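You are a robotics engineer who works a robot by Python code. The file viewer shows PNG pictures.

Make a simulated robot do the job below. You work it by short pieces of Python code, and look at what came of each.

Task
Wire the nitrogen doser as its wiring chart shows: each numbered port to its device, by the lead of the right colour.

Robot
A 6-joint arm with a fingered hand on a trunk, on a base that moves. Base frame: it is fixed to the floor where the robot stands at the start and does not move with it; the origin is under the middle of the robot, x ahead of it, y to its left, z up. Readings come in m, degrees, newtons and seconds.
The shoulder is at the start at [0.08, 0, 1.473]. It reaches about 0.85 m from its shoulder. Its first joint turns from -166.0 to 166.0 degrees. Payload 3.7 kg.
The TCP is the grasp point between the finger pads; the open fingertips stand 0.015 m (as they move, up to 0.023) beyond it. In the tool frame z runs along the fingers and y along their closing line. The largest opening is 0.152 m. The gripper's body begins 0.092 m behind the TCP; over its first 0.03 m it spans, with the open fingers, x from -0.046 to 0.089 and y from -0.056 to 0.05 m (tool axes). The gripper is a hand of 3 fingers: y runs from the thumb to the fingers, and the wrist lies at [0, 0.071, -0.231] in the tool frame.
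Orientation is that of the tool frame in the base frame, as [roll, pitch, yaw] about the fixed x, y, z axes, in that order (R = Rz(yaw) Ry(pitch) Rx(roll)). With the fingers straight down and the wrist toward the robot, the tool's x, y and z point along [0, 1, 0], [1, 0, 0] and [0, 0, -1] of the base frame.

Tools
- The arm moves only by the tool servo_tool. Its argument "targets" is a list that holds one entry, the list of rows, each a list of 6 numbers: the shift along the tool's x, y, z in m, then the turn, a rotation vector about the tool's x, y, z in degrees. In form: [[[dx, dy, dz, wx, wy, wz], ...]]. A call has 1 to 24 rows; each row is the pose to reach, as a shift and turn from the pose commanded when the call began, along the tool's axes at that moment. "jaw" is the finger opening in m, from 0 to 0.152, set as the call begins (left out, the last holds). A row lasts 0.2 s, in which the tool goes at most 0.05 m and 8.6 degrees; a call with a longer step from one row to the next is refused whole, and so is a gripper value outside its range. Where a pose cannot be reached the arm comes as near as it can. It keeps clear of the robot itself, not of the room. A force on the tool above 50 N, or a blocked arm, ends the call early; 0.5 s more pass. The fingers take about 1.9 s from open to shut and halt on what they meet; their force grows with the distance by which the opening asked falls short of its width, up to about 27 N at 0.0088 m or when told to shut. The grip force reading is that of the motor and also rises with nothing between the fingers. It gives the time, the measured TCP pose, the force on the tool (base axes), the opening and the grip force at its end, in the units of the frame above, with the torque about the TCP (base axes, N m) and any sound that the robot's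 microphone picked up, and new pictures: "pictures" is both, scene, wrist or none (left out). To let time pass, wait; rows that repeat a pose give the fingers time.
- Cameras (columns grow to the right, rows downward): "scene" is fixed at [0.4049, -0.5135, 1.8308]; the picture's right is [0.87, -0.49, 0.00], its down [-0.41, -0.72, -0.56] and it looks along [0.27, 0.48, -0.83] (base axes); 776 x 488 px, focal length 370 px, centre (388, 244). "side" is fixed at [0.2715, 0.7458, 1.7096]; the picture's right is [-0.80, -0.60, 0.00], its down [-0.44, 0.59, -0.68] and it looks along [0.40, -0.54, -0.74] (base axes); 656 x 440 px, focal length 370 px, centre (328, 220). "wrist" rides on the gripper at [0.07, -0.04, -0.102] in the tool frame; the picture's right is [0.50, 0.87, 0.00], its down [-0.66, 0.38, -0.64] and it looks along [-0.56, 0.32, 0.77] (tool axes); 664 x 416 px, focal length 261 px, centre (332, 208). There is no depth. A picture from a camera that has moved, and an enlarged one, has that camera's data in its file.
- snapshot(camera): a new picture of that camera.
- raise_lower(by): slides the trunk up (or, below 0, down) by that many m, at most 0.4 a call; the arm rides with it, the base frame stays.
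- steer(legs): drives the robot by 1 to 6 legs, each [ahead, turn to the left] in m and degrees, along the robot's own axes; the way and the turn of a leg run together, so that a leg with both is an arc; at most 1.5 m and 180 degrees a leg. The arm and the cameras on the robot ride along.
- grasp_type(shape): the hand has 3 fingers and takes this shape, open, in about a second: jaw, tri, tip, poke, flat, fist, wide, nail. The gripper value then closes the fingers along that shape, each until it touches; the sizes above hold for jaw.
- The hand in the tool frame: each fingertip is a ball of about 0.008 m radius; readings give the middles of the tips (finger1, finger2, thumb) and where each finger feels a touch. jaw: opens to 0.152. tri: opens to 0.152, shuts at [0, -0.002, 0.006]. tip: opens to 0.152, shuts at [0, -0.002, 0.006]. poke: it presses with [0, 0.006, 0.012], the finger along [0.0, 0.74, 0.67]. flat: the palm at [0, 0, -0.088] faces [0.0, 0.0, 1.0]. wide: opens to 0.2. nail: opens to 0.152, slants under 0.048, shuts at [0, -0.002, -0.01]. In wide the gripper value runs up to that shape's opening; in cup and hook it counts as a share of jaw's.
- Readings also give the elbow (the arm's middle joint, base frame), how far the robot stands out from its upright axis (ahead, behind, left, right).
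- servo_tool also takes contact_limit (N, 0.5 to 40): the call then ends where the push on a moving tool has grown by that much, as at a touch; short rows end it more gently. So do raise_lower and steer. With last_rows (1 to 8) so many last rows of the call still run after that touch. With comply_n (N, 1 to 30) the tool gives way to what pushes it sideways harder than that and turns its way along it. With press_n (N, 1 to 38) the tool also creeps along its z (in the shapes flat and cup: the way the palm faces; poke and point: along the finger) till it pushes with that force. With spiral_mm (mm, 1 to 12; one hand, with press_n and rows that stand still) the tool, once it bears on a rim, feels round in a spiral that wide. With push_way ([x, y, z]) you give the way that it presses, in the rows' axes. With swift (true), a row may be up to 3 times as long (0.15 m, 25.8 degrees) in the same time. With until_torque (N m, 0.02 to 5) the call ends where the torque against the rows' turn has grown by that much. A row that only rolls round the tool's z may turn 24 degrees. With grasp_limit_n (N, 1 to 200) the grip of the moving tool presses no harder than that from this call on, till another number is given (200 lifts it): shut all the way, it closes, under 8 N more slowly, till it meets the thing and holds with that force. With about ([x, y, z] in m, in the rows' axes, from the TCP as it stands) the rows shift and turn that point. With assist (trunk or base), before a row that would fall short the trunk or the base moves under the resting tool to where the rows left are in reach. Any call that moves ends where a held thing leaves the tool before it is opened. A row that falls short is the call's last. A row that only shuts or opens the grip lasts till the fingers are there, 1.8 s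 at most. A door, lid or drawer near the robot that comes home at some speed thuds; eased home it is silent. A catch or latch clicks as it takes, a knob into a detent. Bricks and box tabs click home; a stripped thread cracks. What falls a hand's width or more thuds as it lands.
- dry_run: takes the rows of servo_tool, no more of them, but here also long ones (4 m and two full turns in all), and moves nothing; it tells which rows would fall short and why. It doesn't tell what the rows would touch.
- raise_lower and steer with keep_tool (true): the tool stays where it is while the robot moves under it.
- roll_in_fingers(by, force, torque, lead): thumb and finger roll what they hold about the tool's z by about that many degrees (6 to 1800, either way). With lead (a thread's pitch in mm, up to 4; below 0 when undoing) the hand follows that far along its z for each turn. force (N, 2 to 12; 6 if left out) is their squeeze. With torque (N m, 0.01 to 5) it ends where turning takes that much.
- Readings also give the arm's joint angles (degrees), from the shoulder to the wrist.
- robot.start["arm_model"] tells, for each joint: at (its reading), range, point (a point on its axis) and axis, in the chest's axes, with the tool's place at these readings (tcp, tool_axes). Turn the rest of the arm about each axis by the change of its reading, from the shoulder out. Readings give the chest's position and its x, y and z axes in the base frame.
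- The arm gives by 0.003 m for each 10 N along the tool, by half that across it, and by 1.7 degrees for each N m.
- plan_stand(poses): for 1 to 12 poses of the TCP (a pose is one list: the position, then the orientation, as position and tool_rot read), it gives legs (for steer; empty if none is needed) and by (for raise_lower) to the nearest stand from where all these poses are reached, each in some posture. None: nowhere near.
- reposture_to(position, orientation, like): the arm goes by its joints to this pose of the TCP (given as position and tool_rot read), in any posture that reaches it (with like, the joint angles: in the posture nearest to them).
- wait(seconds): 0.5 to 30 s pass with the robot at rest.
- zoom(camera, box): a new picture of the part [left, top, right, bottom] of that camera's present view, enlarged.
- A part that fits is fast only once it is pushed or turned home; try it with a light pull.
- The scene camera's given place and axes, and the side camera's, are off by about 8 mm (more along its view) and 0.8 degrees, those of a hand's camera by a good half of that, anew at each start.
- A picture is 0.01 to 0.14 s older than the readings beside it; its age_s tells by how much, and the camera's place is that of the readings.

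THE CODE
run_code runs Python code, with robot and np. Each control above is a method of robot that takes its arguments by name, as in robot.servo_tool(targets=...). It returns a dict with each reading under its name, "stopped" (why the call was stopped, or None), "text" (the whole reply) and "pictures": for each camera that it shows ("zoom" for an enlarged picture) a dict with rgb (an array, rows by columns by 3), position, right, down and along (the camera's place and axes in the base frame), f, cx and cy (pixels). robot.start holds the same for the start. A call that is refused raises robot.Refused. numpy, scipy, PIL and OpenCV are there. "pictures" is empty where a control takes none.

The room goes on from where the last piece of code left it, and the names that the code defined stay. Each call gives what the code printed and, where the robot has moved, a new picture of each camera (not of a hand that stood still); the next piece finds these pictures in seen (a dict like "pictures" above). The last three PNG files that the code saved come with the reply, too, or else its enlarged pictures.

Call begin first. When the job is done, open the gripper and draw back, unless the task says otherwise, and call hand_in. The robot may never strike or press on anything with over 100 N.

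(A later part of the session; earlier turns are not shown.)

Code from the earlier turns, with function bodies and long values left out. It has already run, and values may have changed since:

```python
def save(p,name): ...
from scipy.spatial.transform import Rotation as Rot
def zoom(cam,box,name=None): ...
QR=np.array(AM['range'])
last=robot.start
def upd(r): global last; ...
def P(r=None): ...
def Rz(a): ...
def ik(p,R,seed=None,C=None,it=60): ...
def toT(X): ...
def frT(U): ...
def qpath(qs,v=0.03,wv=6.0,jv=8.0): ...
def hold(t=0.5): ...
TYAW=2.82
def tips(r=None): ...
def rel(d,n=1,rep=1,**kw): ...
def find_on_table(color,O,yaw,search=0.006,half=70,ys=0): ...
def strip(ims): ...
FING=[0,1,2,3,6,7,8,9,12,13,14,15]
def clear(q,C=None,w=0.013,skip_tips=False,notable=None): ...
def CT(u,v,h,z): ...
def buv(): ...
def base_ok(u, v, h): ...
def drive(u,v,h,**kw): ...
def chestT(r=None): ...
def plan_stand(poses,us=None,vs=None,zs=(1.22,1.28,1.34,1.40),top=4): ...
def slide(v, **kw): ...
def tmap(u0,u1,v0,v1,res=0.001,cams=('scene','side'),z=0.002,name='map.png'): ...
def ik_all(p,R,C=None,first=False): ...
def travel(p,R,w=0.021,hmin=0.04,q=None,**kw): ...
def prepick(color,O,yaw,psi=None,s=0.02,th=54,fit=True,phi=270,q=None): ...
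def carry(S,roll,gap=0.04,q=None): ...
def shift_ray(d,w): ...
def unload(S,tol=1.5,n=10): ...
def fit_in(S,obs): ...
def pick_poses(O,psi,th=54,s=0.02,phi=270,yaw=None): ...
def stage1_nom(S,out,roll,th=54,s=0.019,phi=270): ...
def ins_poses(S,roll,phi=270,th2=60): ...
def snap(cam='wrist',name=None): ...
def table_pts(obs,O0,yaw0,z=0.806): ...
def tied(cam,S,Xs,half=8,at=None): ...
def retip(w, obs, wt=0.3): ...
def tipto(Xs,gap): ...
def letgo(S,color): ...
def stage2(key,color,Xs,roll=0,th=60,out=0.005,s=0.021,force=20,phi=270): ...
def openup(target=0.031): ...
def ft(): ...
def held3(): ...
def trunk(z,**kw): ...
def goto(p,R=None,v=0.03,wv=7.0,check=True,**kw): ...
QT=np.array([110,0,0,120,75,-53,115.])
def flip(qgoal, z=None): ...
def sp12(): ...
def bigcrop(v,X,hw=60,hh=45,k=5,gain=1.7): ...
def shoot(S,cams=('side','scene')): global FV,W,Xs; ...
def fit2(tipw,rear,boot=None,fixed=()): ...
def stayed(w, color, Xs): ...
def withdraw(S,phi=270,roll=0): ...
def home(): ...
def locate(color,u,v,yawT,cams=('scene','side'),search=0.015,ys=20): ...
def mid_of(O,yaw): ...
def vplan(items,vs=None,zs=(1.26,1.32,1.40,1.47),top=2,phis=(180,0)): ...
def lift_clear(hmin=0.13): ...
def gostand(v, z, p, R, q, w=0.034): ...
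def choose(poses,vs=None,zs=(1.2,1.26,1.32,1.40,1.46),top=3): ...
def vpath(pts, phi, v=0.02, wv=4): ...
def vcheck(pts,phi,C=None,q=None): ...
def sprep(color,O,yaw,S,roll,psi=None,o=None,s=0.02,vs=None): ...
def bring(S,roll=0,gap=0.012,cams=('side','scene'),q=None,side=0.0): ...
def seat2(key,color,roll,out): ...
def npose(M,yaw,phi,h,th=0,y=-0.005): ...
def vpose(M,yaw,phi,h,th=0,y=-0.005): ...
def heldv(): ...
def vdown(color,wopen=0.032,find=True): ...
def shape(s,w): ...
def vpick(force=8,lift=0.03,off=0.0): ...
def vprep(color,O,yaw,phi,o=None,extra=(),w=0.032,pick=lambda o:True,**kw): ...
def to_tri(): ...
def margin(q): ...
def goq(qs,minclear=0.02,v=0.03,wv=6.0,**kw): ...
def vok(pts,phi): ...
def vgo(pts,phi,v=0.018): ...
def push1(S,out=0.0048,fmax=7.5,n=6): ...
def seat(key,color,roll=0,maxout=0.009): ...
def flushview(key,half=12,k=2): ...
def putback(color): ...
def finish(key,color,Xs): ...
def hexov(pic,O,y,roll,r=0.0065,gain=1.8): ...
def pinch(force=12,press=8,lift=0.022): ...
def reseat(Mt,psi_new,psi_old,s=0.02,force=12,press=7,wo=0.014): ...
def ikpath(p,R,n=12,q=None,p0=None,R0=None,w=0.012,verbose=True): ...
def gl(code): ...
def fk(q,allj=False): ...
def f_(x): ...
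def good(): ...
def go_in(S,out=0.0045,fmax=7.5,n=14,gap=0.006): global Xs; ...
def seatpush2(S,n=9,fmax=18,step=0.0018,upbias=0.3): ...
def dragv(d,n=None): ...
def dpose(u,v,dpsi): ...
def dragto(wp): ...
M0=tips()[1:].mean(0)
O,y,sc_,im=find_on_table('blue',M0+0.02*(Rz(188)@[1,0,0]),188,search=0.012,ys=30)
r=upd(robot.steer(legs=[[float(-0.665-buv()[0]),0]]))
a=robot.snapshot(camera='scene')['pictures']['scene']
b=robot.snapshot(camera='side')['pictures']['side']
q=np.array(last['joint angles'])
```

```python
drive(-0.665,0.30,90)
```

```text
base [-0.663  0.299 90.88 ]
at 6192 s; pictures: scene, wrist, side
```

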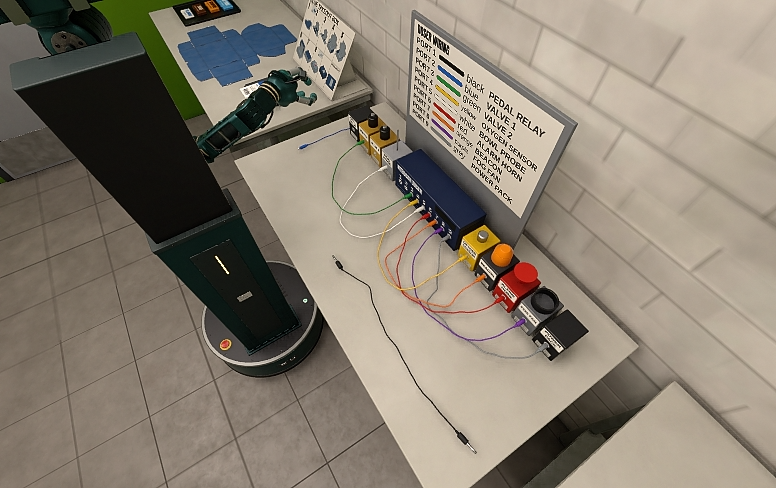

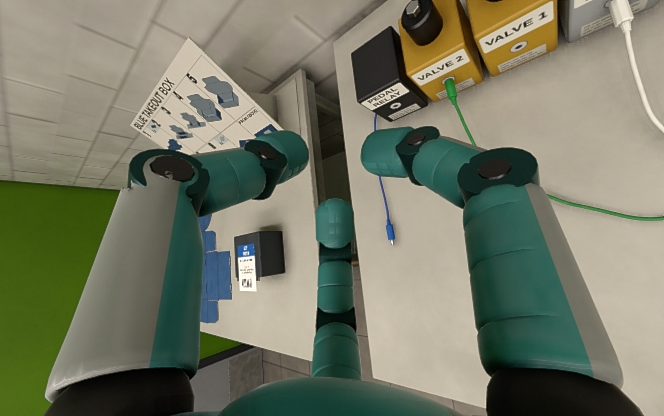

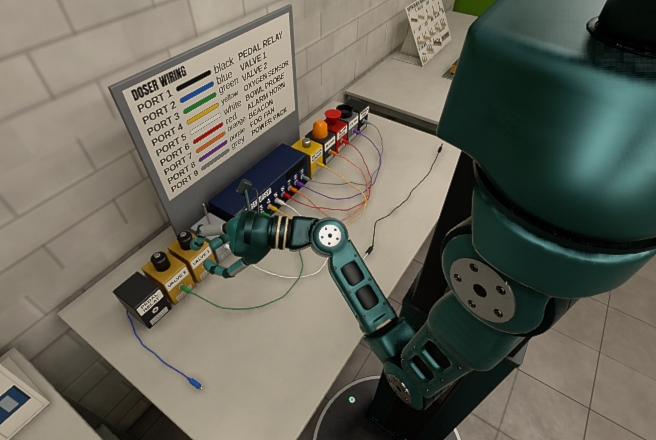

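```python
Ob,yb=np.array(O),y
for phi in (0,180):
    pts=[(-0.201,0.556,0.08,183,0),(-0.201,0.556,0.01,183,0),(-0.35,0.556,0.04,183,0),(-0.5,0.556,0.04,183,0),(-0.62,0.556,0.05,183,0),(-0.75,0.556,0.06,183,0)]
    poses=[vpose(frT([u_,v_,0]),y_+TYAW,phi,h_,t_) for u_,v_,h_,y_,t_ in pts]
    print('phi',phi);o_=plan_stand(poses,vs=[0.0,0.1,0.2,0.3],zs=(1.3,1.36,1.42),top=5)
```

```text
phi 0
phi 180
at 6192 s; pictures: none, as the robot has not moved
```

```python
for phi in (0,180):
  for vb in (0.1,0.25,0.4):
    C=CT(-0.665,vb,90,1.38)
    poses=[vpose(frT([u_,v_,0]),y_+TYAW,phi,h_,t_) for u_,v_,h_,y_,t_ in pts]
    for q in ik_all(*poses[0],C):
        out=[];q0=q.copy()
        for p,R in poses:
            q,e=ik(p,R,q,C,it=40);out.append('%d/%.3f'%(margin(q),e))
        print(phi,vb,q0.round(),out,q.round())
print(QR)
```

```text
0 0.4 [  72.   34.    0.   60.  -39. -103.  -81.] ['12/0.000', '28/0.000', '2/0.000', '0/0.055', '0/0.162', '0/0.161'] [ -26.  -20.    0.  131.   26. -115.   41.]
180 0.25 [ 72.  36.   0.  57.  39. -82. 103.] ['32/0.000', '24/0.000', '30/0.000', '32/0.000', '15/0.000', '0/0.126'] [-27. -19.   0. 126. -16. -71. 172.]
180 0.4 [ 90.  31.   0.  66.  40. -97.  92.] ['17/0.000', '31/0.000', '14/0.000', '15/0.000', '13/0.000', '0/0.024'] [ 90. -66.   0. 134.  42. -73.  71.]
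[[-164.  164.]
 [ -66.  124.]
 [   0.    0.]
 [   2.  147.]
 [-164.  164.]
 [-115.   55.]
 [-172.  172.]]
at 6192 s; pictures: none, as the robot has not moved
```

```python
for vb,zz in ((0.25,1.38),(0.3,1.40),(0.3,1.47),(0.35,1.47)):
    C=CT(-0.665,vb,90,zz);print('vb',vb,zz)
    pts=[(-0.201,0.556,0.08,183,0),(-0.201,0.556,0.01,183,0),(-0.35,0.556,0.04,183,0),(-0.5,0.556,0.04,183,0),(-0.6,0.556,0.06,190,0),(-0.62,0.556,0.15,205,0),(-0.62,0.556,0.25,220,0),(-0.55,0.5,0.25,240,0),(-0.45,0.4,0.25,260,0),(-0.4,0.25,0.2,280,0),(-0.33,0.16,0.15,320,0),(-0.2,0.16,0.08,355,10)]
    vcheck(pts,180,C=C,q=np.array([72,36,0,57,39,-82,103.]))
```

```text
vb 0.25 1.38
(-0.201, 0.556, 0.08) [72, 36, 0, 57, 39, -82, 103] err 0.0000 margin 33 (0.1251, 'tableL')
(-0.201, 0.556, 0.01) [72, 43, 0, 27, 43, -65, 88] err 0.0000 margin 25 (0.084, 'table')
(-0.35, 0.556, 0.04) [65, 9, 0, 91, 37, -84, 114] err 0.0000 margin 31 (0.0987, 'tableL')
(-0.5, 0.556, 0.04) [48, -12, 0, 114, 31, -77, 128] err 0.0000 margin 33 (0.1035, 'tableL')
(-0.6, 0.556, 0.06) [27, -21, 0, 126, 24, -72, 142] err 0.0000 margin 21 (0.1531, 'table')
(-0.62, 0.556, 0.15) [26, -15, 0, 142, 30, -98, 141] err 0.0000 margin 5 (0.2359, 'tableL')
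(-0.62, 0.556, 0.25) [30, 4, 0, 147, 50, -115, 153] err 0.0645 margin 0 (0.2242, 'table')
(-0.55, 0.5, 0.25) [59, 14, 0, 147, 95, -115, 151] err 0.1641 margin 0 (0.2052, 'table')
(-0.45, 0.4, 0.25) [84, 31, 0, 124, 140, -115, 154] err 0.2632 margin 0 (0.2343, 'table')
(-0.4, 0.25, 0.2) [147, 22, 0, 147, 64, -115, 4] err 0.4870 margin -60 (0.2274, 'table')
(-0.33, 0.16, 0.15) [106, 21, 0, 99, -48, -115, -93] err 0.0658 margin 0 (0.2085, 'table')
(-0.2, 0.16, 0.08) [102, 26, 0, 74, -39, -86, -95] err 0.0000 margin 29 (0.1406, 'devL')
vb 0.3 1.4
(-0.201, 0.556, 0.08) [78, 33, 0, 57, 40, -84, 97] err 0.0000 margin 31 (0.1251, 'tableL')
(-0.201, 0.556, 0.01) [78, 42, 0, 24, 44, -66, 80] err 0.0000 margin 22 (0.084, 'table')
(-0.35, 0.556, 0.04) [73, 6, 0, 91, 39, -86, 105] err 0.0000 margin 29 (0.0987, 'tableL')
(-0.5, 0.556, 0.04) [59, -17, 0, 114, 36, -78, 116] err 0.0000 margin 33 (0.1035, 'tableL')
(-0.6, 0.556, 0.06) [38, -29, 0, 126, 30, -70, 129] err 0.0000 margin 21 (0.1531, 'table')
(-0.62, 0.556, 0.15) [36, -25, 0, 144, 34, -95, 130] err 0.0000 margin 3 (0.2359, 'tableL')
(-0.62, 0.556, 0.25) [39, -7, 0, 147, 51, -115, 143] err 0.0616 margin 0 (0.2574, 'table')
(-0.55, 0.5, 0.25) [72, 10, 0, 147, 105, -115, 148] err 0.1910 margin 0 (0.2208, 'table')
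(-0.45, 0.4, 0.25) [93, 31, 0, 120, 153, -115, 159] err 0.2954 margin 0 (0.2547, 'table')
(-0.4, 0.25, 0.2) [98, 25, 0, 112, -77, -115, -91] err 0.2716 margin 0 (0.2364, 'table')
(-0.33, 0.16, 0.15) [113, 22, 0, 91, -44, -115, -93] err 0.0196 margin 0 (0.223, 'table')
(-0.2, 0.16, 0.08) [108, 28, 0, 65, -38, -77, -96] err 0.0000 margin 38 (0.1406, 'devL')
vb 0.3 1.47
(-0.201, 0.556, 0.08) [78, 42, 0, 24, 44, -66, 80] err 0.0000 margin 22 (0.1251, 'tableL')
(-0.201, 0.556, 0.01) [78, 35, 0, 27, 41, -61, 80] err 0.0465 margin 25 (0.106, 'table')
(-0.35, 0.556, 0.04) [73, 8, 0, 73, 40, -74, 95] err 0.0000 margin 41 (0.0987, 'tableL')
(-0.5, 0.556, 0.04) [59, -16, 0, 98, 38, -66, 107] err 0.0000 margin 49 (0.1035, 'tableL')
(-0.6, 0.556, 0.06) [38, -27, 0, 110, 34, -58, 120] err 0.0000 margin 37 (0.1531, 'table')
(-0.62, 0.556, 0.15) [36, -28, 0, 130, 35, -81, 120] err 0.0000 margin 17 (0.2359, 'tableL')
(-0.62, 0.556, 0.25) [38, -19, 0, 147, 43, -112, 124] err 0.0005 margin 0 (0.3056, 'tableL')
(-0.55, 0.5, 0.25) [73, -6, 0, 143, 67, -115, 103] err 0.1792 margin 0 (0.3112, 'table')
(-0.45, 0.4, 0.25) [108, 22, 0, 117, 102, -115, 97] err 0.3599 margin 0 (0.3005, 'table')
(-0.4, 0.25, 0.2) [104, 14, 0, 110, -40, -115, -56] err 0.2155 margin 0 (0.2769, 'table')
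(-0.33, 0.16, 0.15) [113, 21, 0, 79, -40, -108, -83] err 0.0000 margin 7 (0.224, 'table')
(-0.2, 0.16, 0.08) [108, 33, 0, 42, -42, -62, -83] err 0.0000 margin 40 (0.1406, 'devL')
vb 0.35 1.47
(-0.201, 0.556, 0.08) [84, 37, 0, 33, 42, -73, 80] err 0.0000 margin 31 (0.1251, 'tableL')
(-0.201, 0.556, 0.01) [84, 32, 0, 33, 40, -67, 77] err 0.0366 margin 31 (0.1061, 'tableL')
(-0.35, 0.556, 0.04) [81, 6, 0, 76, 41, -80, 89] err 0.0000 margin 35 (0.0987, 'tableL')
(-0.5, 0.556, 0.04) [73, -19, 0, 100, 40, -74, 95] err 0.0000 margin 41 (0.1035, 'tableL')
(-0.6, 0.556, 0.06) [57, -33, 0, 112, 40, -67, 101] err 0.0000 margin 33 (0.1531, 'table')
(-0.62, 0.556, 0.15) [53, -35, 0, 133, 39, -88, 104] err 0.0000 margin 14 (0.2359, 'tableL')
(-0.62, 0.556, 0.25) [54, -26, 0, 147, 47, -115, 112] err 0.0208 margin 0 (0.2881, 'tableL')
(-0.55, 0.5, 0.25) [96, -1, 0, 144, 93, -115, 112] err 0.2599 margin 0 (0.2985, 'table')
(-0.45, 0.4, 0.25) [122, 27, 0, 111, 109, -115, 94] err 0.4024 margin 0 (0.3145, 'table')
(-0.4, 0.25, 0.2) [113, 17, 0, 102, -40, -115, -62] err 0.1678 margin 0 (0.2683, 'table')
(-0.33, 0.16, 0.15) [119, 25, 0, 72, -40, -102, -86] err 0.0000 margin 13 (0.224, 'table')
(-0.2, 0.16, 0.08) [114, 40, 0, 27, -45, -53, -82] err 0.0000 margin 25 (0.1406, 'devL')
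at 6192 s; pictures: none, as the robot has not moved
```

```python
O,y=Ob,yb
im=vprep('blue',O,y,180,w=0.032,pick=lambda o:o[7][0][6]>0,vs=[buv()[1]],zs=(1.36,1.39));save(im,'t.png');print(last['joint angles'],buv(),last['chest position'])
```

```text
(np.float64(23.5), np.float64(-0.663), np.float64(0.3), 1.36, 24, 0.1755) [ 79.  33.   0.  67.  39. -91. 103.]
wrist fit [ 0.3 -1.3] 185.3 0.39
[78.3, 32.1, 0.0, 58.0, 39.7, -84.1, 96.6] [-0.6632  0.2986 90.88  ] [0.2581, 0.4048, 1.3601]
at 6204 s; pictures: scene, wrist, side, t.png
```

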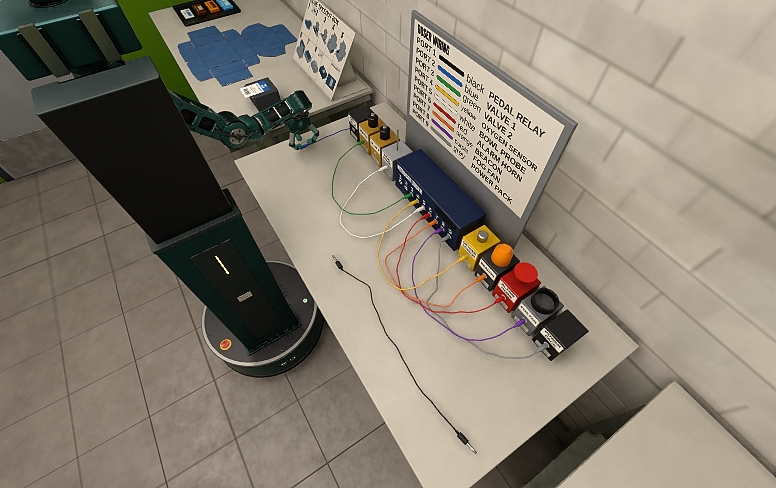

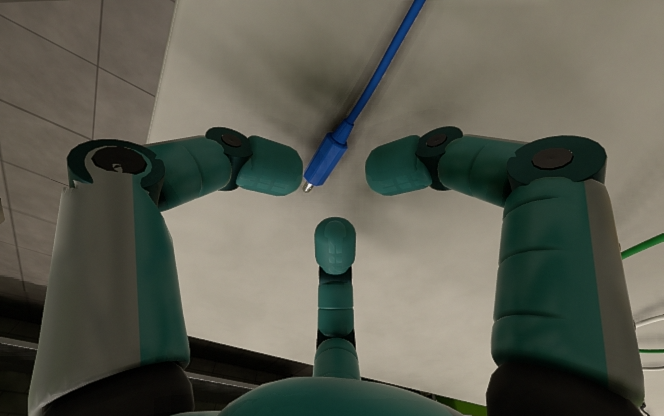

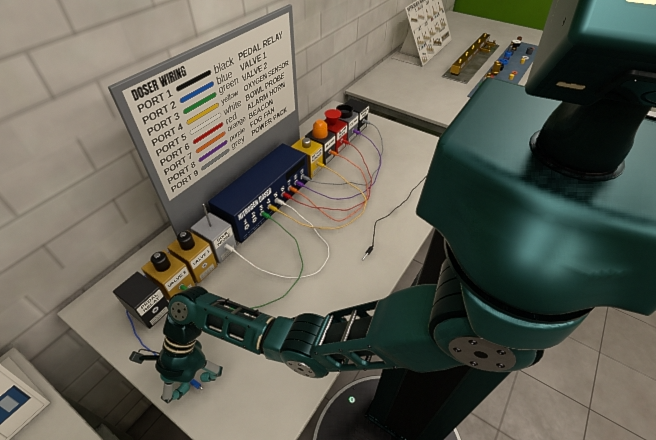

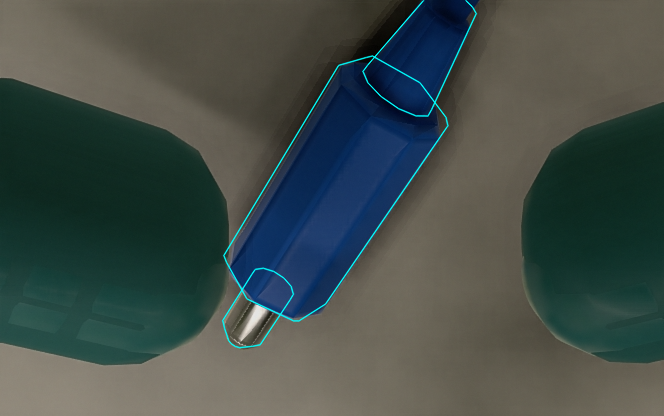

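```python
ok=vpick(force=9,lift=0.025);print(ok)
if ok: print(vgo([(-0.24,0.558,0.035,183,0),(-0.28,0.56,0.035,183,0),(-0.33,0.565,0.035,183,0)],180,v=0.012))
```

```text
w 0.017 gf 8.8 F [0.5, 0.9, 1.3] touch [1, 1, 1] [[12.8, 8.2, -10.9], [-11.1, 6.3, -11.9], [-0.3, -17.1, -10.7]] h [8.7 9.7 8.5]
w 0.0161 gf 8.9 F [-0.1, 0.3, 0.0] touch [1, 1, 1] [[13.4, 6.7, -10.9], [-10.6, 7.9, -12.3], [-0.3, -17.1, -10.7]] h [32.6 33.9 32.3]
True
(-0.24, 0.558, 0.035) F [0.5, 0.7, 0.2] gf 8.1 [77, 25, 0, 71, 39, -88, 102]
(-0.28, 0.56, 0.035) F [-0.2, 0.4, 0.9] gf 9.0 [76, 17, 0, 82, 39, -90, 106]
(-0.33, 0.565, 0.035) F [0.4, 1.2, -0.6] gf 9.2 [72, 10, 0, 94, 38, -91, 110]
True
at 6216 s; pictures: scene, wrist, side
```

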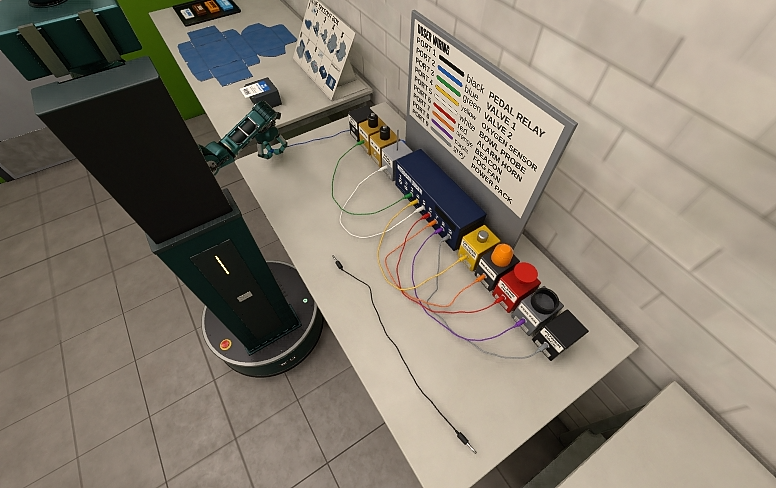

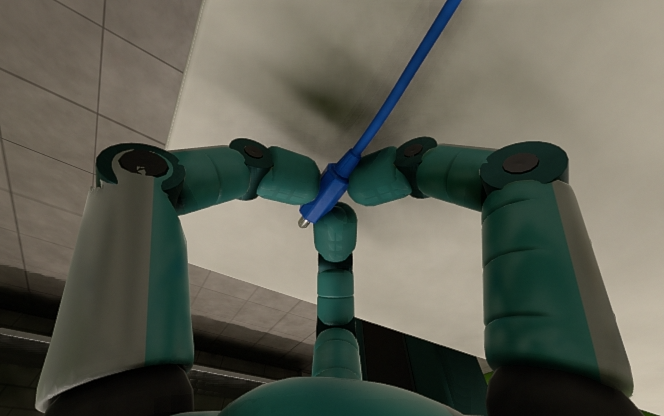

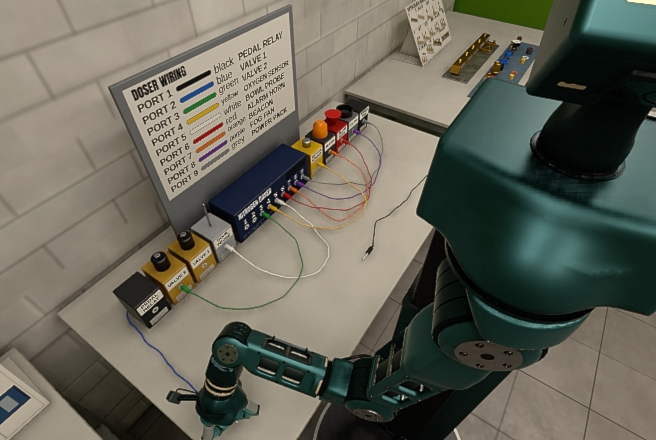

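```python
print(vgo([(-0.37,0.57,0.035,183,0),(-0.41,0.575,0.035,183,0),(-0.45,0.58,0.035,183,0)],180,v=0.012))
save(strip([zoom('scene',[320,80,420,160])['rgb'],zoom('side',[70,240,200,340])['rgb']]),'t.png')
```

```text
(-0.37, 0.57, 0.035) F [0.1, -0.5, -1.1] gf 9.0 [69, 3, 0, 102, 37, -90, 113]
(-0.41, 0.575, 0.035) F [-0.5, 0.0, -1.7] gf 8.6 [66, -2, 0, 108, 37, -89, 117]
(-0.45, 0.58, 0.035) F [-0.3, -0.3, 0.6] gf 8.7 [61, -8, 0, 114, 35, -86, 121]
True
at 6219 s; pictures: scene, wrist, side, t.png
```

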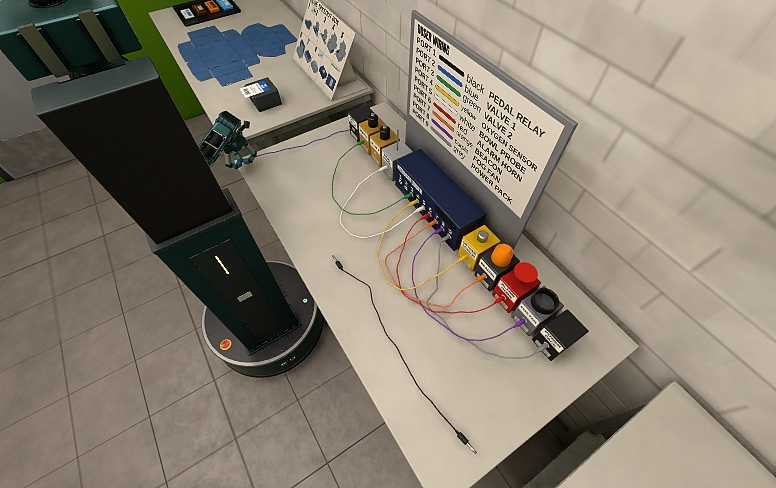

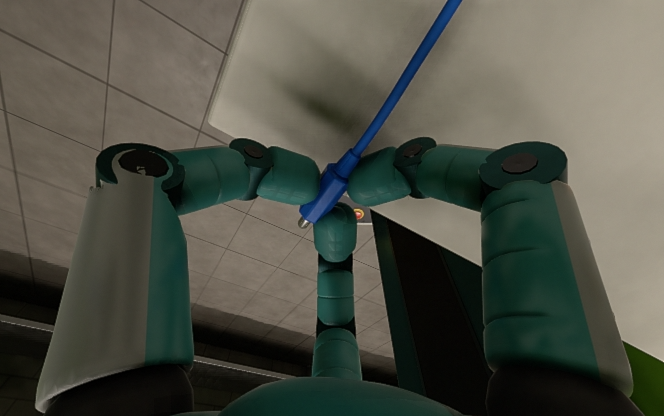

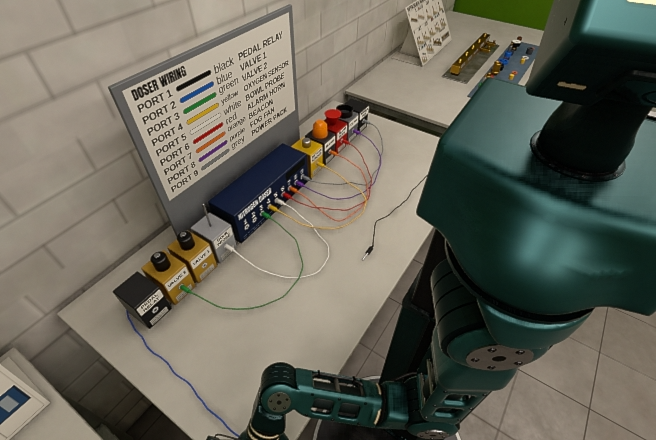

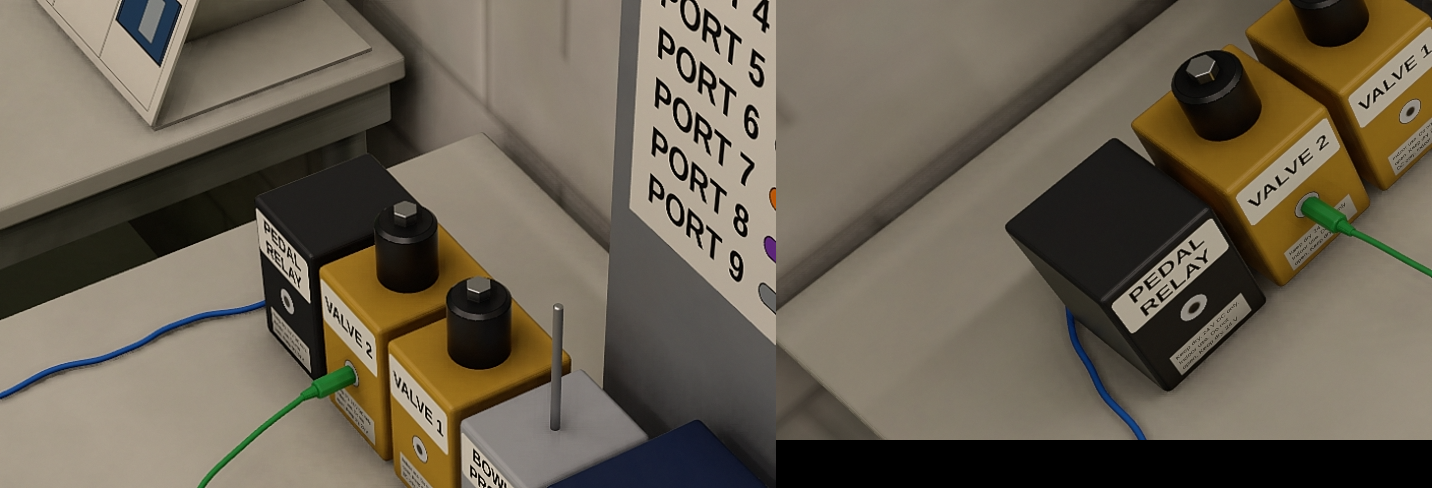

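```python
for u_ in np.arange(-0.47,-0.605,-0.02):
    if not vgo([(round(u_,3),0.585,0.04,183,0)],180,v=0.008): break
    if np.hypot(*last['contact_force'][:2])>2.8: print('force');break
save(strip([zoom('scene',[320,80,420,160])['rgb'],zoom('side',[70,240,200,340])['rgb']]),'t.png')
```

```text
(np.float64(-0.47), 0.585, 0.04) F [0.4, -0.6, -0.2] gf 9.1 [58, -10, 0, 116, 34, -85, 124]
(np.float64(-0.49), 0.585, 0.04) F [-0.5, -0.3, -0.7] gf 9.3 [53, -13, 0, 120, 32, -82, 127]
(np.float64(-0.51), 0.585, 0.04) F [-0.6, -0.1, 0.5] gf 9.6 [51, -16, 0, 121, 32, -80, 129]
(np.float64(-0.53), 0.585, 0.04) F [0.6, -0.1, 0.3] gf 9.0 [46, -18, 0, 124, 30, -78, 132]
(np.float64(-0.55), 0.585, 0.04) F [0.5, 0.2, 0.0] gf 8.8 [42, -21, 0, 125, 28, -75, 135]
(np.float64(-0.57), 0.585, 0.04) F [0.1, 0.3, -1.1] gf 9.2 [37, -23, 0, 126, 25, -72, 140]
DRY: would fall short: row 1, 2, 3 (row 1: the arm would meet the robot's body; short by 0.007 m and 0.0 degrees; no clear posture reaches the last pose from here; it does with the base 0.1 m ahead and 0.0 to the left; it does with the tool turned by [-9.0, -12.0, 0.0] degrees about the base axes; with assist the robot looks for a place from which the rows are in reach)
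fingertips at the last pose, as now bent (base frame): [[0.33, 0.682, 0.841], [0.306, 0.68, 0.841], [0.314, 0.705, 0.841]]
Traceback (most recent call last):
  File "code355", line 2, in <module>
    if not vgo([(round(u_,3),0.585,0.04,183,0)],180,v=0.008): break
           ~~~^^^^^^^^^^^^^^^^^^^^^^^^^^^^^^^^^^^^^^^^^^^^^^
  File "code205", line 7, in vgo
    def vgo(pts,phi,v=0.018): return vok(pts,phi) and vpath(pts,phi,v=v)
                                                      ~~~~~^^^^^^^^^^^^^
  File "code163", line 4, in vpath
    p,R=vpose(frT([u_,v_,0]),y_+TYAW,phi,h_,t_);r=goto(p,R,v=v,wv=wv,contact_limit=None) if False else goto(p,R,v=v,wv=wv)
                                                                                                       ~~~~^^^^^^^^^^^^^^^
  File "code151", line 13, in goto
    if not dry_ok(t): print('DRY:',t);raise RuntimeError('unreachable')
                                      ^^^^^^^^^^^^^^^^^^^^^^^^^^^^^^^^^
RuntimeError: unreachable
at 6226 s; pictures: scene, wrist, side
```

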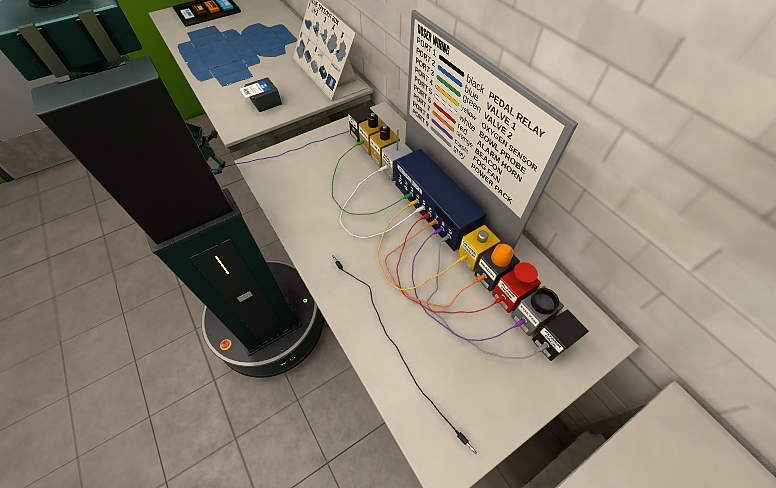

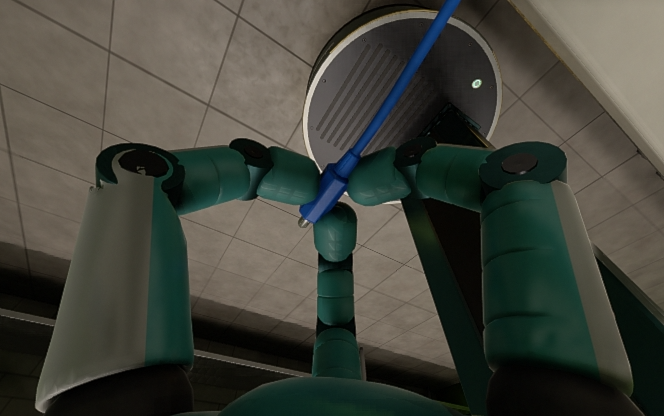

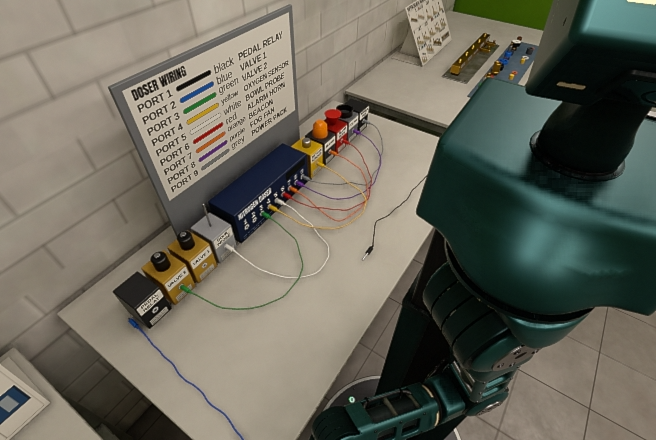

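```python
for vb in (0.25,0.2,0.15,0.1):
    print(vb);vcheck([(-0.57,0.585,0.04,183,0),(-0.57,0.585,0.05,205,0),(-0.63,0.585,0.06,215,0),(-0.69,0.585,0.08,225,0),(-0.74,0.585,0.1,230,0)],180,C=CT(-0.665,vb,90.9,1.36))
```

```text
0.25
(-0.57, 0.585, 0.04) [30, -15, 0, 121, 21, -72, 147] err 0.0000 margin 25 (0.1232, 'table')
(-0.57, 0.585, 0.05) [35, -11, 0, 120, 34, -87, 125] err 0.0000 margin 27 (0.1363, 'table')
(-0.63, 0.585, 0.06) [23, -14, 0, 125, 33, -87, 128] err 0.0000 margin 22 (0.1606, 'tableL')
(-0.69, 0.585, 0.08) [9, -14, 0, 129, 31, -89, 133] err 0.0000 margin 18 (0.2051, 'tableL')
(-0.74, 0.585, 0.1) [-3, -12, 0, 132, 27, -90, 142] err 0.0000 margin 15 (0.2235, 'table')
0.2
(-0.57, 0.585, 0.04) [24, -8, 0, 115, 18, -71, 153] err 0.0000 margin 19 (0.1232, 'table')
(-0.57, 0.585, 0.05) [29, -4, 0, 113, 31, -84, 130] err 0.0000 margin 31 (0.1363, 'table')
(-0.63, 0.585, 0.06) [19, -6, 0, 118, 31, -86, 132] err 0.0000 margin 29 (0.1606, 'tableL')
(-0.69, 0.585, 0.08) [8, -5, 0, 121, 30, -89, 135] err 0.0000 margin 26 (0.2051, 'tableL')
(-0.74, 0.585, 0.1) [-3, -4, 0, 124, 28, -91, 141] err 0.0000 margin 23 (0.2247, 'table')
0.15
(-0.57, 0.585, 0.04) [21, 0, 0, 107, 15, -70, 157] err 0.0000 margin 15 (0.1232, 'table')
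(-0.57, 0.585, 0.05) [25, 3, 0, 105, 29, -81, 133] err 0.0000 margin 34 (0.1363, 'table')
(-0.63, 0.585, 0.06) [16, 2, 0, 109, 30, -84, 134] err 0.0000 margin 31 (0.1606, 'tableL')
(-0.69, 0.585, 0.08) [7, 3, 0, 112, 30, -88, 136] err 0.0000 margin 27 (0.2051, 'tableL')
(-0.74, 0.585, 0.1) [-2, 4, 0, 115, 28, -90, 140] err 0.0000 margin 25 (0.2302, 'table')
0.1
(-0.57, 0.585, 0.04) [18, 8, 0, 97, 14, -67, 159] err 0.0000 margin 13 (0.1232, 'table')
(-0.57, 0.585, 0.05) [22, 11, 0, 95, 28, -77, 135] err 0.0000 margin 37 (0.1363, 'table')
(-0.63, 0.585, 0.06) [14, 10, 0, 99, 29, -81, 134] err 0.0000 margin 34 (0.1606, 'tableL')
(-0.69, 0.585, 0.08) [6, 11, 0, 102, 30, -85, 135] err 0.0000 margin 30 (0.2051, 'tableL')
(-0.74, 0.585, 0.1) [-2, 12, 0, 104, 28, -88, 139] err 0.0000 margin 27 (0.2399, 'table')
at 6226 s; pictures: none, as the robot has not moved
```

```python
vgo([(-0.56,0.585,0.045,200,0)],180,v=0.008)
slide(0.15,keep_tool=True);ft();print(toT(P()))
if heldv(): print(vgo([(-0.6,0.585,0.055,208,0),(-0.65,0.58,0.07,215,0),(-0.69,0.575,0.085,220,0),(-0.73,0.57,0.1,222,0)],180,v=0.01))
```

```text
(-0.56, 0.585, 0.045) F [-0.7, 0.4, -0.1] gf 9.2 [44, -19, 0, 125, 35, -87, 120]
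base [-0.661  0.152 88.88 ] 
w 0.0164 gf 8.9 F [1.1, 0.2, -0.2] touch [1, 1, 1] [[13.6, 6.8, -11.4], [-11.6, 6.8, -11.1], [-0.3, -17.1, -10.7]] h [46.  45.7 45.3]
[-0.5584  0.5784  0.0346]
(-0.6, 0.585, 0.055) F [0.3, 0.0, 0.2] gf 8.8 [18, 2, 0, 108, 28, -80, 136]
(-0.65, 0.58, 0.07) F [0.5, -1.4, -0.3] gf 9.1 [10, 1, 0, 112, 28, -84, 138]
(-0.69, 0.575, 0.085) F [-0.9, 0.6, -0.1] gf 9.3 [3, 1, 0, 116, 27, -86, 141]
(-0.73, 0.57, 0.1) F [0.3, 0.1, -0.7] gf 8.6 [-5, 1, 0, 119, 23, -87, 147]
True
at 6239 s; pictures: scene, wrist, side
```

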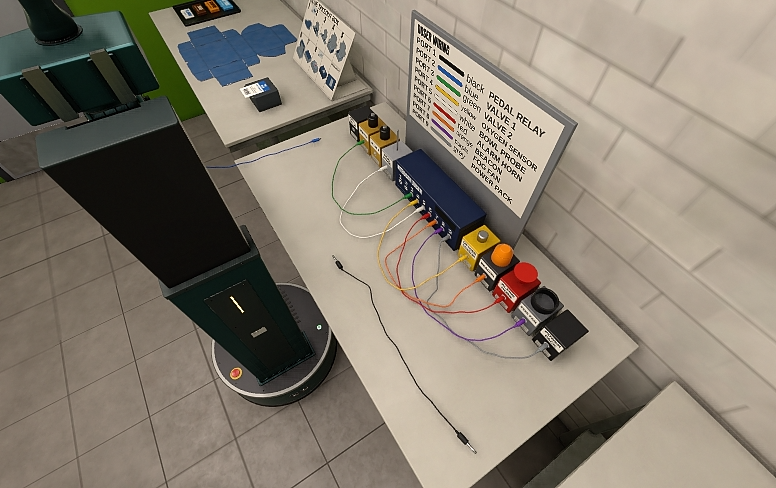

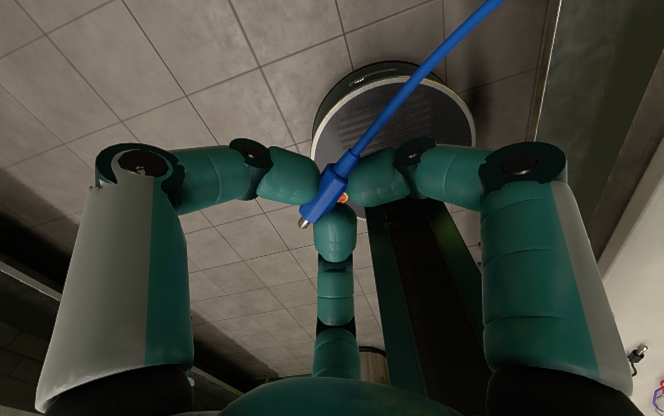

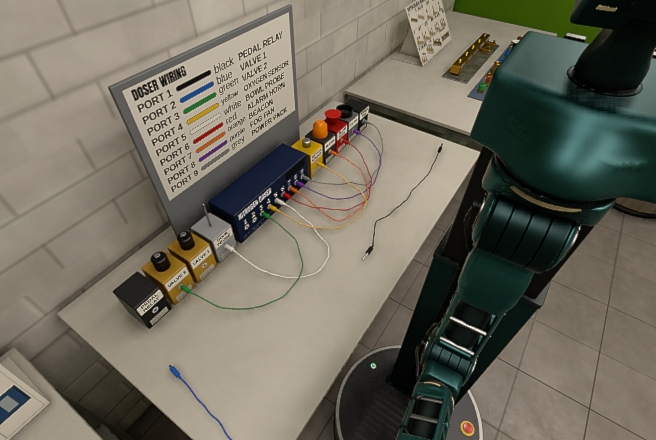

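```python
tmap(-0.47,0.02,-0.1,0.65,res=0.0008)
```

```text
at 6239 s; pictures: map.png
```

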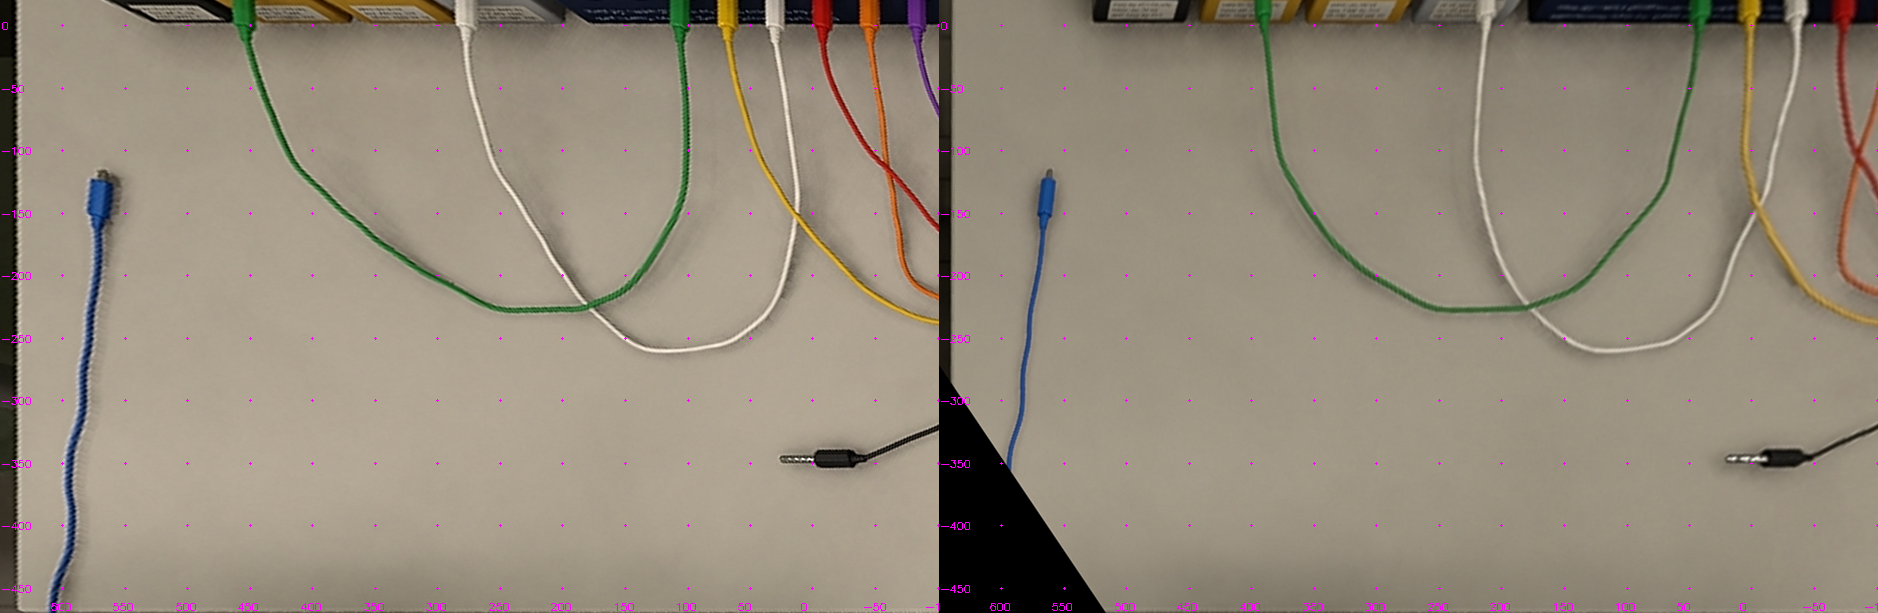

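```python
p1=[(-0.66,0.56,0.11,228,0),(-0.58,0.53,0.12,240,0),(-0.5,0.49,0.12,255,0),(-0.42,0.43,0.12,270,0),(-0.36,0.34,0.12,280,0)]
p2=[(-0.33,0.25,0.12,295,0),(-0.29,0.18,0.11,325,0),(-0.21,0.16,0.08,352,8),(-0.15,0.158,0.05,360,12),(-0.115,0.158,0.022,360,12)]
vcheck(p1+p2,180)
```

```text
(-0.66, 0.56, 0.11) [11, 1, 0, 121, 34, -98, 132] err 0.0000 margin 17 (0.2129, 'tableL')
(-0.58, 0.53, 0.12) [28, 5, 0, 119, 45, -115, 114] err 0.0000 margin 0 (0.1977, 'tableL')
(-0.5, 0.49, 0.12) [45, 11, 0, 113, 51, -115, 92] err 0.1010 margin 0 (0.1936, 'table')
(-0.42, 0.43, 0.12) [63, 19, 0, 109, 48, -115, 67] err 0.2226 margin 0 (0.1885, 'table')
(-0.36, 0.34, 0.12) [86, 20, 0, 125, 42, -115, 36] err 0.3626 margin 0 (0.187, 'table')
(-0.33, 0.25, 0.12) [73, 23, 0, 111, -41, -115, -47] err 0.2905 margin 0 (0.1933, 'table')
(-0.29, 0.18, 0.11) [87, 23, 0, 92, -44, -115, -78] err 0.0912 margin 0 (0.163, 'doser')
(-0.21, 0.16, 0.08) [88, 24, 0, 81, -42, -101, -88] err 0.0000 margin 14 (0.1481, 'doser')
(-0.15, 0.158, 0.05) [89, 30, 0, 63, -40, -84, -84] err 0.0000 margin 31 (0.0944, 'devL')
(-0.115, 0.158, 0.022) [89, 42, 0, 35, -43, -71, -73] err 0.0000 margin 33 (0.0594, 'devL')
at 6239 s; pictures: none, as the robot has not moved
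```

```python
def rpose(u_,v_,h_,y_,t_,r_,phi):
    p,R=vpose(frT([u_,v_,0]),y_+TYAW,phi,h_,t_);M=frT([u_,v_,h_]);a=Rz(y_+TYAW)@[1,0,0];Q=Rot.from_rotvec(a*np.radians(r_)).as_matrix()
    return M+Q@(p-M),Q@R
def rcheck(pts,phi,C=None,q=None):
    q=np.array(last['joint angles']) if q is None else q;C=chestT() if C is None else C;ok=True
    for w_ in pts:
        q,e=ik(*rpose(*w_,phi),q,C,it=60);c=clear(q,C,0.03,skip_tips=True,notable=FING);print(w_,q.round().astype(int).tolist(),'err %.4f margin %.0f'%(e,margin(q)),c[:2]);ok&=e<2e-4 and margin(q)>4 and c[0]>0.012
    return ok
def rgo(pts,phi,v=0.018,wv=4):
    for w_ in pts:
        r=goto(*rpose(*w_,phi),v=v,wv=wv);print(w_,'F',r['contact_force'],'gf',r['gripper_force'],np.round(r['joint angles']).astype(int).tolist())
        if r['stopped'] or not heldv(): ft();return False
    return True
for sg in (1,-1):
    pts=[(-0.66,0.56,0.11,228,0,5*sg),(-0.58,0.54,0.12,240,0,15*sg),(-0.5,0.5,0.12,255,0,25*sg),(-0.42,0.44,0.12,270,0,32*sg),(-0.35,0.35,0.12,282,0,35*sg),(-0.31,0.26,0.12,298,0,30*sg),(-0.28,0.19,0.11,325,0,20*sg),(-0.21,0.16,0.08,352,8,0),(-0.15,0.158,0.05,360,12,0),(-0.115,0.158,0.022,360,12,0)]
    print(rcheck(pts,180,C=CT(*buv(),1.42)))
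```

```text
(-0.66, 0.56, 0.11, 228, 0, 5) [7, 0, 0, 110, 28, -89, 129] err 0.0000 margin 26 (0.2147, 'tableL')
(-0.58, 0.54, 0.12, 240, 0, 15) [16, 4, 0, 109, 25, -106, 111] err 0.0000 margin 9 (0.1962, 'tableL')
(-0.5, 0.5, 0.12, 255, 0, 25) [25, 3, 0, 110, 16, -115, 85] err 0.0017 margin 0 (0.1933, 'table')
(-0.42, 0.44, 0.12, 270, 0, 32) [41, -2, 0, 115, 7, -115, 51] err 0.0166 margin 0 (0.1631, 'table')
(-0.35, 0.35, 0.12, 282, 0, 35) [66, -4, 0, 116, 1, -115, 11] err 0.0123 margin 0 (0.1573, 'table')
(-0.31, 0.26, 0.12, 298, 0, 30) [88, 3, 0, 109, -5, -115, -29] err 0.0357 margin 0 (0.1631, 'table')
(-0.28, 0.19, 0.11, 325, 0, 20) [96, 15, 0, 93, -20, -115, -69] err 0.0039 margin 0 (0.1664, 'table')
(-0.21, 0.16, 0.08, 352, 8, 0) [88, 23, 0, 70, -41, -92, -80] err 0.0000 margin 23 (0.1481, 'doser')
(-0.15, 0.158, 0.05, 360, 12, 0) [89, 33, 0, 46, -42, -72, -74] err 0.0000 margin 43 (0.0944, 'devL')
(-0.115, 0.158, 0.022, 360, 12, 0) [89, 52, 0, 2, -49, -54, -56] err 0.0271 margin 0 (0.0793, 'devL')
False
(-0.66, 0.56, 0.11, 228, 0, -5) [14, -4, 0, 111, 39, -85, 122] err 0.0000 margin 30 (0.211, 'tableL')
(-0.58, 0.54, 0.12, 240, 0, -15) [37, 2, 0, 103, 57, -105, 98] err 0.0000 margin 10 (0.1849, 'tableL')
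(-0.5, 0.5, 0.12, 255, 0, -25) [54, 16, 0, 80, 62, -115, 76] err 0.0700 margin 0 (0.1703, 'table')
(-0.42, 0.44, 0.12, 270, 0, -32) [65, 36, 0, 43, 40, -115, 42] err 0.1490 margin 0 (0.1469, 'table')
(-0.35, 0.35, 0.12, 282, 0, -35) [72, 57, 0, 2, 8, -115, 6] err 0.1401 margin 0 (0.1717, 'table')
(-0.31, 0.26, 0.12, 298, 0, -30) [76, 54, 0, 8, -20, -115, -18] err 0.1121 margin 0 (0.1676, 'table')
(-0.28, 0.19, 0.11, 325, 0, -20) [79, 68, 0, 2, -38, -99, -31] err 0.1983 margin 0 (0.1036, 'probetop')
(-0.21, 0.16, 0.08, 352, 8, 0) [86, 76, 0, 2, -47, -69, -47] err 0.3288 margin 0 (0.0467, 'chart')
(-0.15, 0.158, 0.05, 360, 12, 0) [88, 68, 0, 2, -57, -54, -44] err 0.2616 margin 0 (0.0523, 'chart')
(-0.115, 0.158, 0.022, 360, 12, 0) [89, 39, 0, 31, -42, -65, -70] err 0.0238 margin 29 (0.0821, 'devL')
False
at 6239 s; pictures: none, as the robot has not moved
```

```python
pts=[(-0.66,0.56,0.10,228,0,5),(-0.58,0.54,0.10,240,0,15),(-0.5,0.5,0.10,255,0,28),(-0.42,0.44,0.10,270,0,35),(-0.35,0.35,0.10,282,0,37),(-0.31,0.26,0.10,298,0,35),(-0.28,0.19,0.10,325,0,22),(-0.22,0.16,0.09,350,8,3)]
ok=rcheck(pts,180,C=CT(*buv(),1.46))
if ok:
    trunk(1.46,keep_tool=True);print(last['chest position']);print(rgo(pts[:4],180,v=0.014))
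```

```text
(-0.66, 0.56, 0.1, 228, 0, 5) [7, -1, 0, 100, 29, -80, 124] err 0.0000 margin 35 (0.2089, 'tableL')
(-0.58, 0.54, 0.1, 240, 0, 15) [16, 3, 0, 98, 24, -94, 106] err 0.0000 margin 21 (0.1823, 'tableL')
(-0.5, 0.5, 0.1, 255, 0, 28) [23, 1, 0, 99, 12, -102, 83] err 0.0000 margin 13 (0.1731, 'table')
(-0.42, 0.44, 0.1, 270, 0, 35) [39, -5, 0, 104, 4, -102, 51] err 0.0000 margin 13 (0.141, 'table')
(-0.35, 0.35, 0.1, 282, 0, 37) [66, -7, 0, 105, 1, -102, 11] err 0.0000 margin 13 (0.1348, 'table')
(-0.31, 0.26, 0.1, 298, 0, 35) [89, -1, 0, 100, -2, -103, -29] err 0.0000 margin 12 (0.1376, 'table')
(-0.28, 0.19, 0.1, 325, 0, 22) [97, 13, 0, 84, -17, -105, -66] err 0.0000 margin 10 (0.1543, 'table')
(-0.22, 0.16, 0.09, 350, 8, 3) [89, 22, 0, 66, -38, -88, -76] err 0.0000 margin 27 (0.1567, 'table')
[0.2626, 0.2557, 1.4604]
(-0.66, 0.56, 0.1, 228, 0, 5) F [-0.3, 0.2, 0.8] gf 9.1 [8, -1, 0, 100, 29, -80, 123]
(-0.58, 0.54, 0.1, 240, 0, 15) F [0.3, 0.2, 0.3] gf 9.1 [17, 3, 0, 98, 24, -94, 106]
(-0.5, 0.5, 0.1, 255, 0, 28) F [0.1, -0.2, -0.5] gf 8.9 [23, 1, 0, 98, 12, -101, 83]
(-0.42, 0.44, 0.1, 270, 0, 35) F [-0.6, -0.7, -0.5] gf 8.3 [39, -4, 0, 104, 4, -102, 51]
True
at 6249 s; pictures: scene, wrist, side
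```

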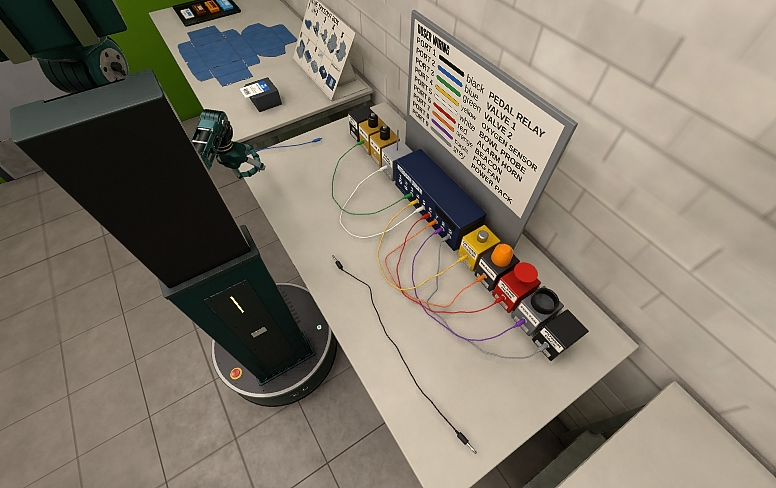

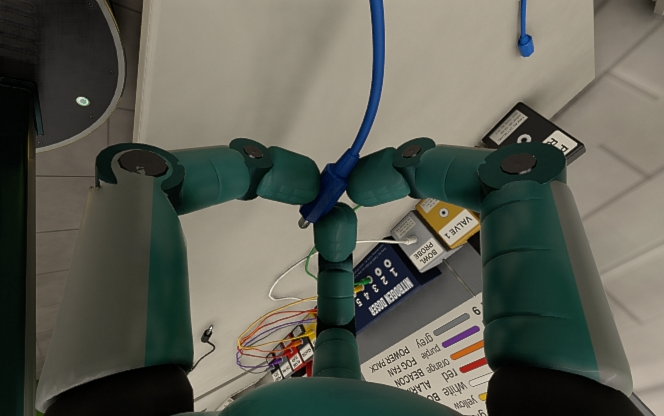

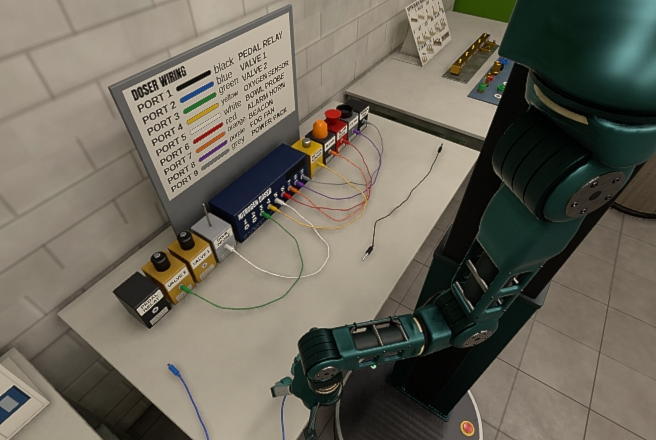

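```python
print(rgo([(-0.35,0.35,0.10,282,0,37),(-0.32,0.26,0.10,298,0,35),(-0.30,0.19,0.10,320,0,25),(-0.24,0.155,0.09,345,6,6)],180,v=0.014))
```

```text
(-0.35, 0.35, 0.1, 282, 0, 37) F [-0.8, 1.1, -0.9] gf 9.1 [66, -6, 0, 104, 1, -102, 11]
(-0.32, 0.26, 0.1, 298, 0, 35) F [0.4, 0.1, 0.9] gf 9.0 [89, -2, 0, 102, -2, -104, -29]
(-0.3, 0.19, 0.1, 320, 0, 25) F [0.0, 0.1, 0.6] gf 8.9 [99, 9, 0, 90, -14, -106, -62]
(-0.24, 0.155, 0.09, 345, 6, 6) F [-0.2, 0.5, -0.2] gf 9.3 [92, 20, 0, 70, -34, -92, -76]
True
at 6257 s; pictures: scene, wrist, side
```

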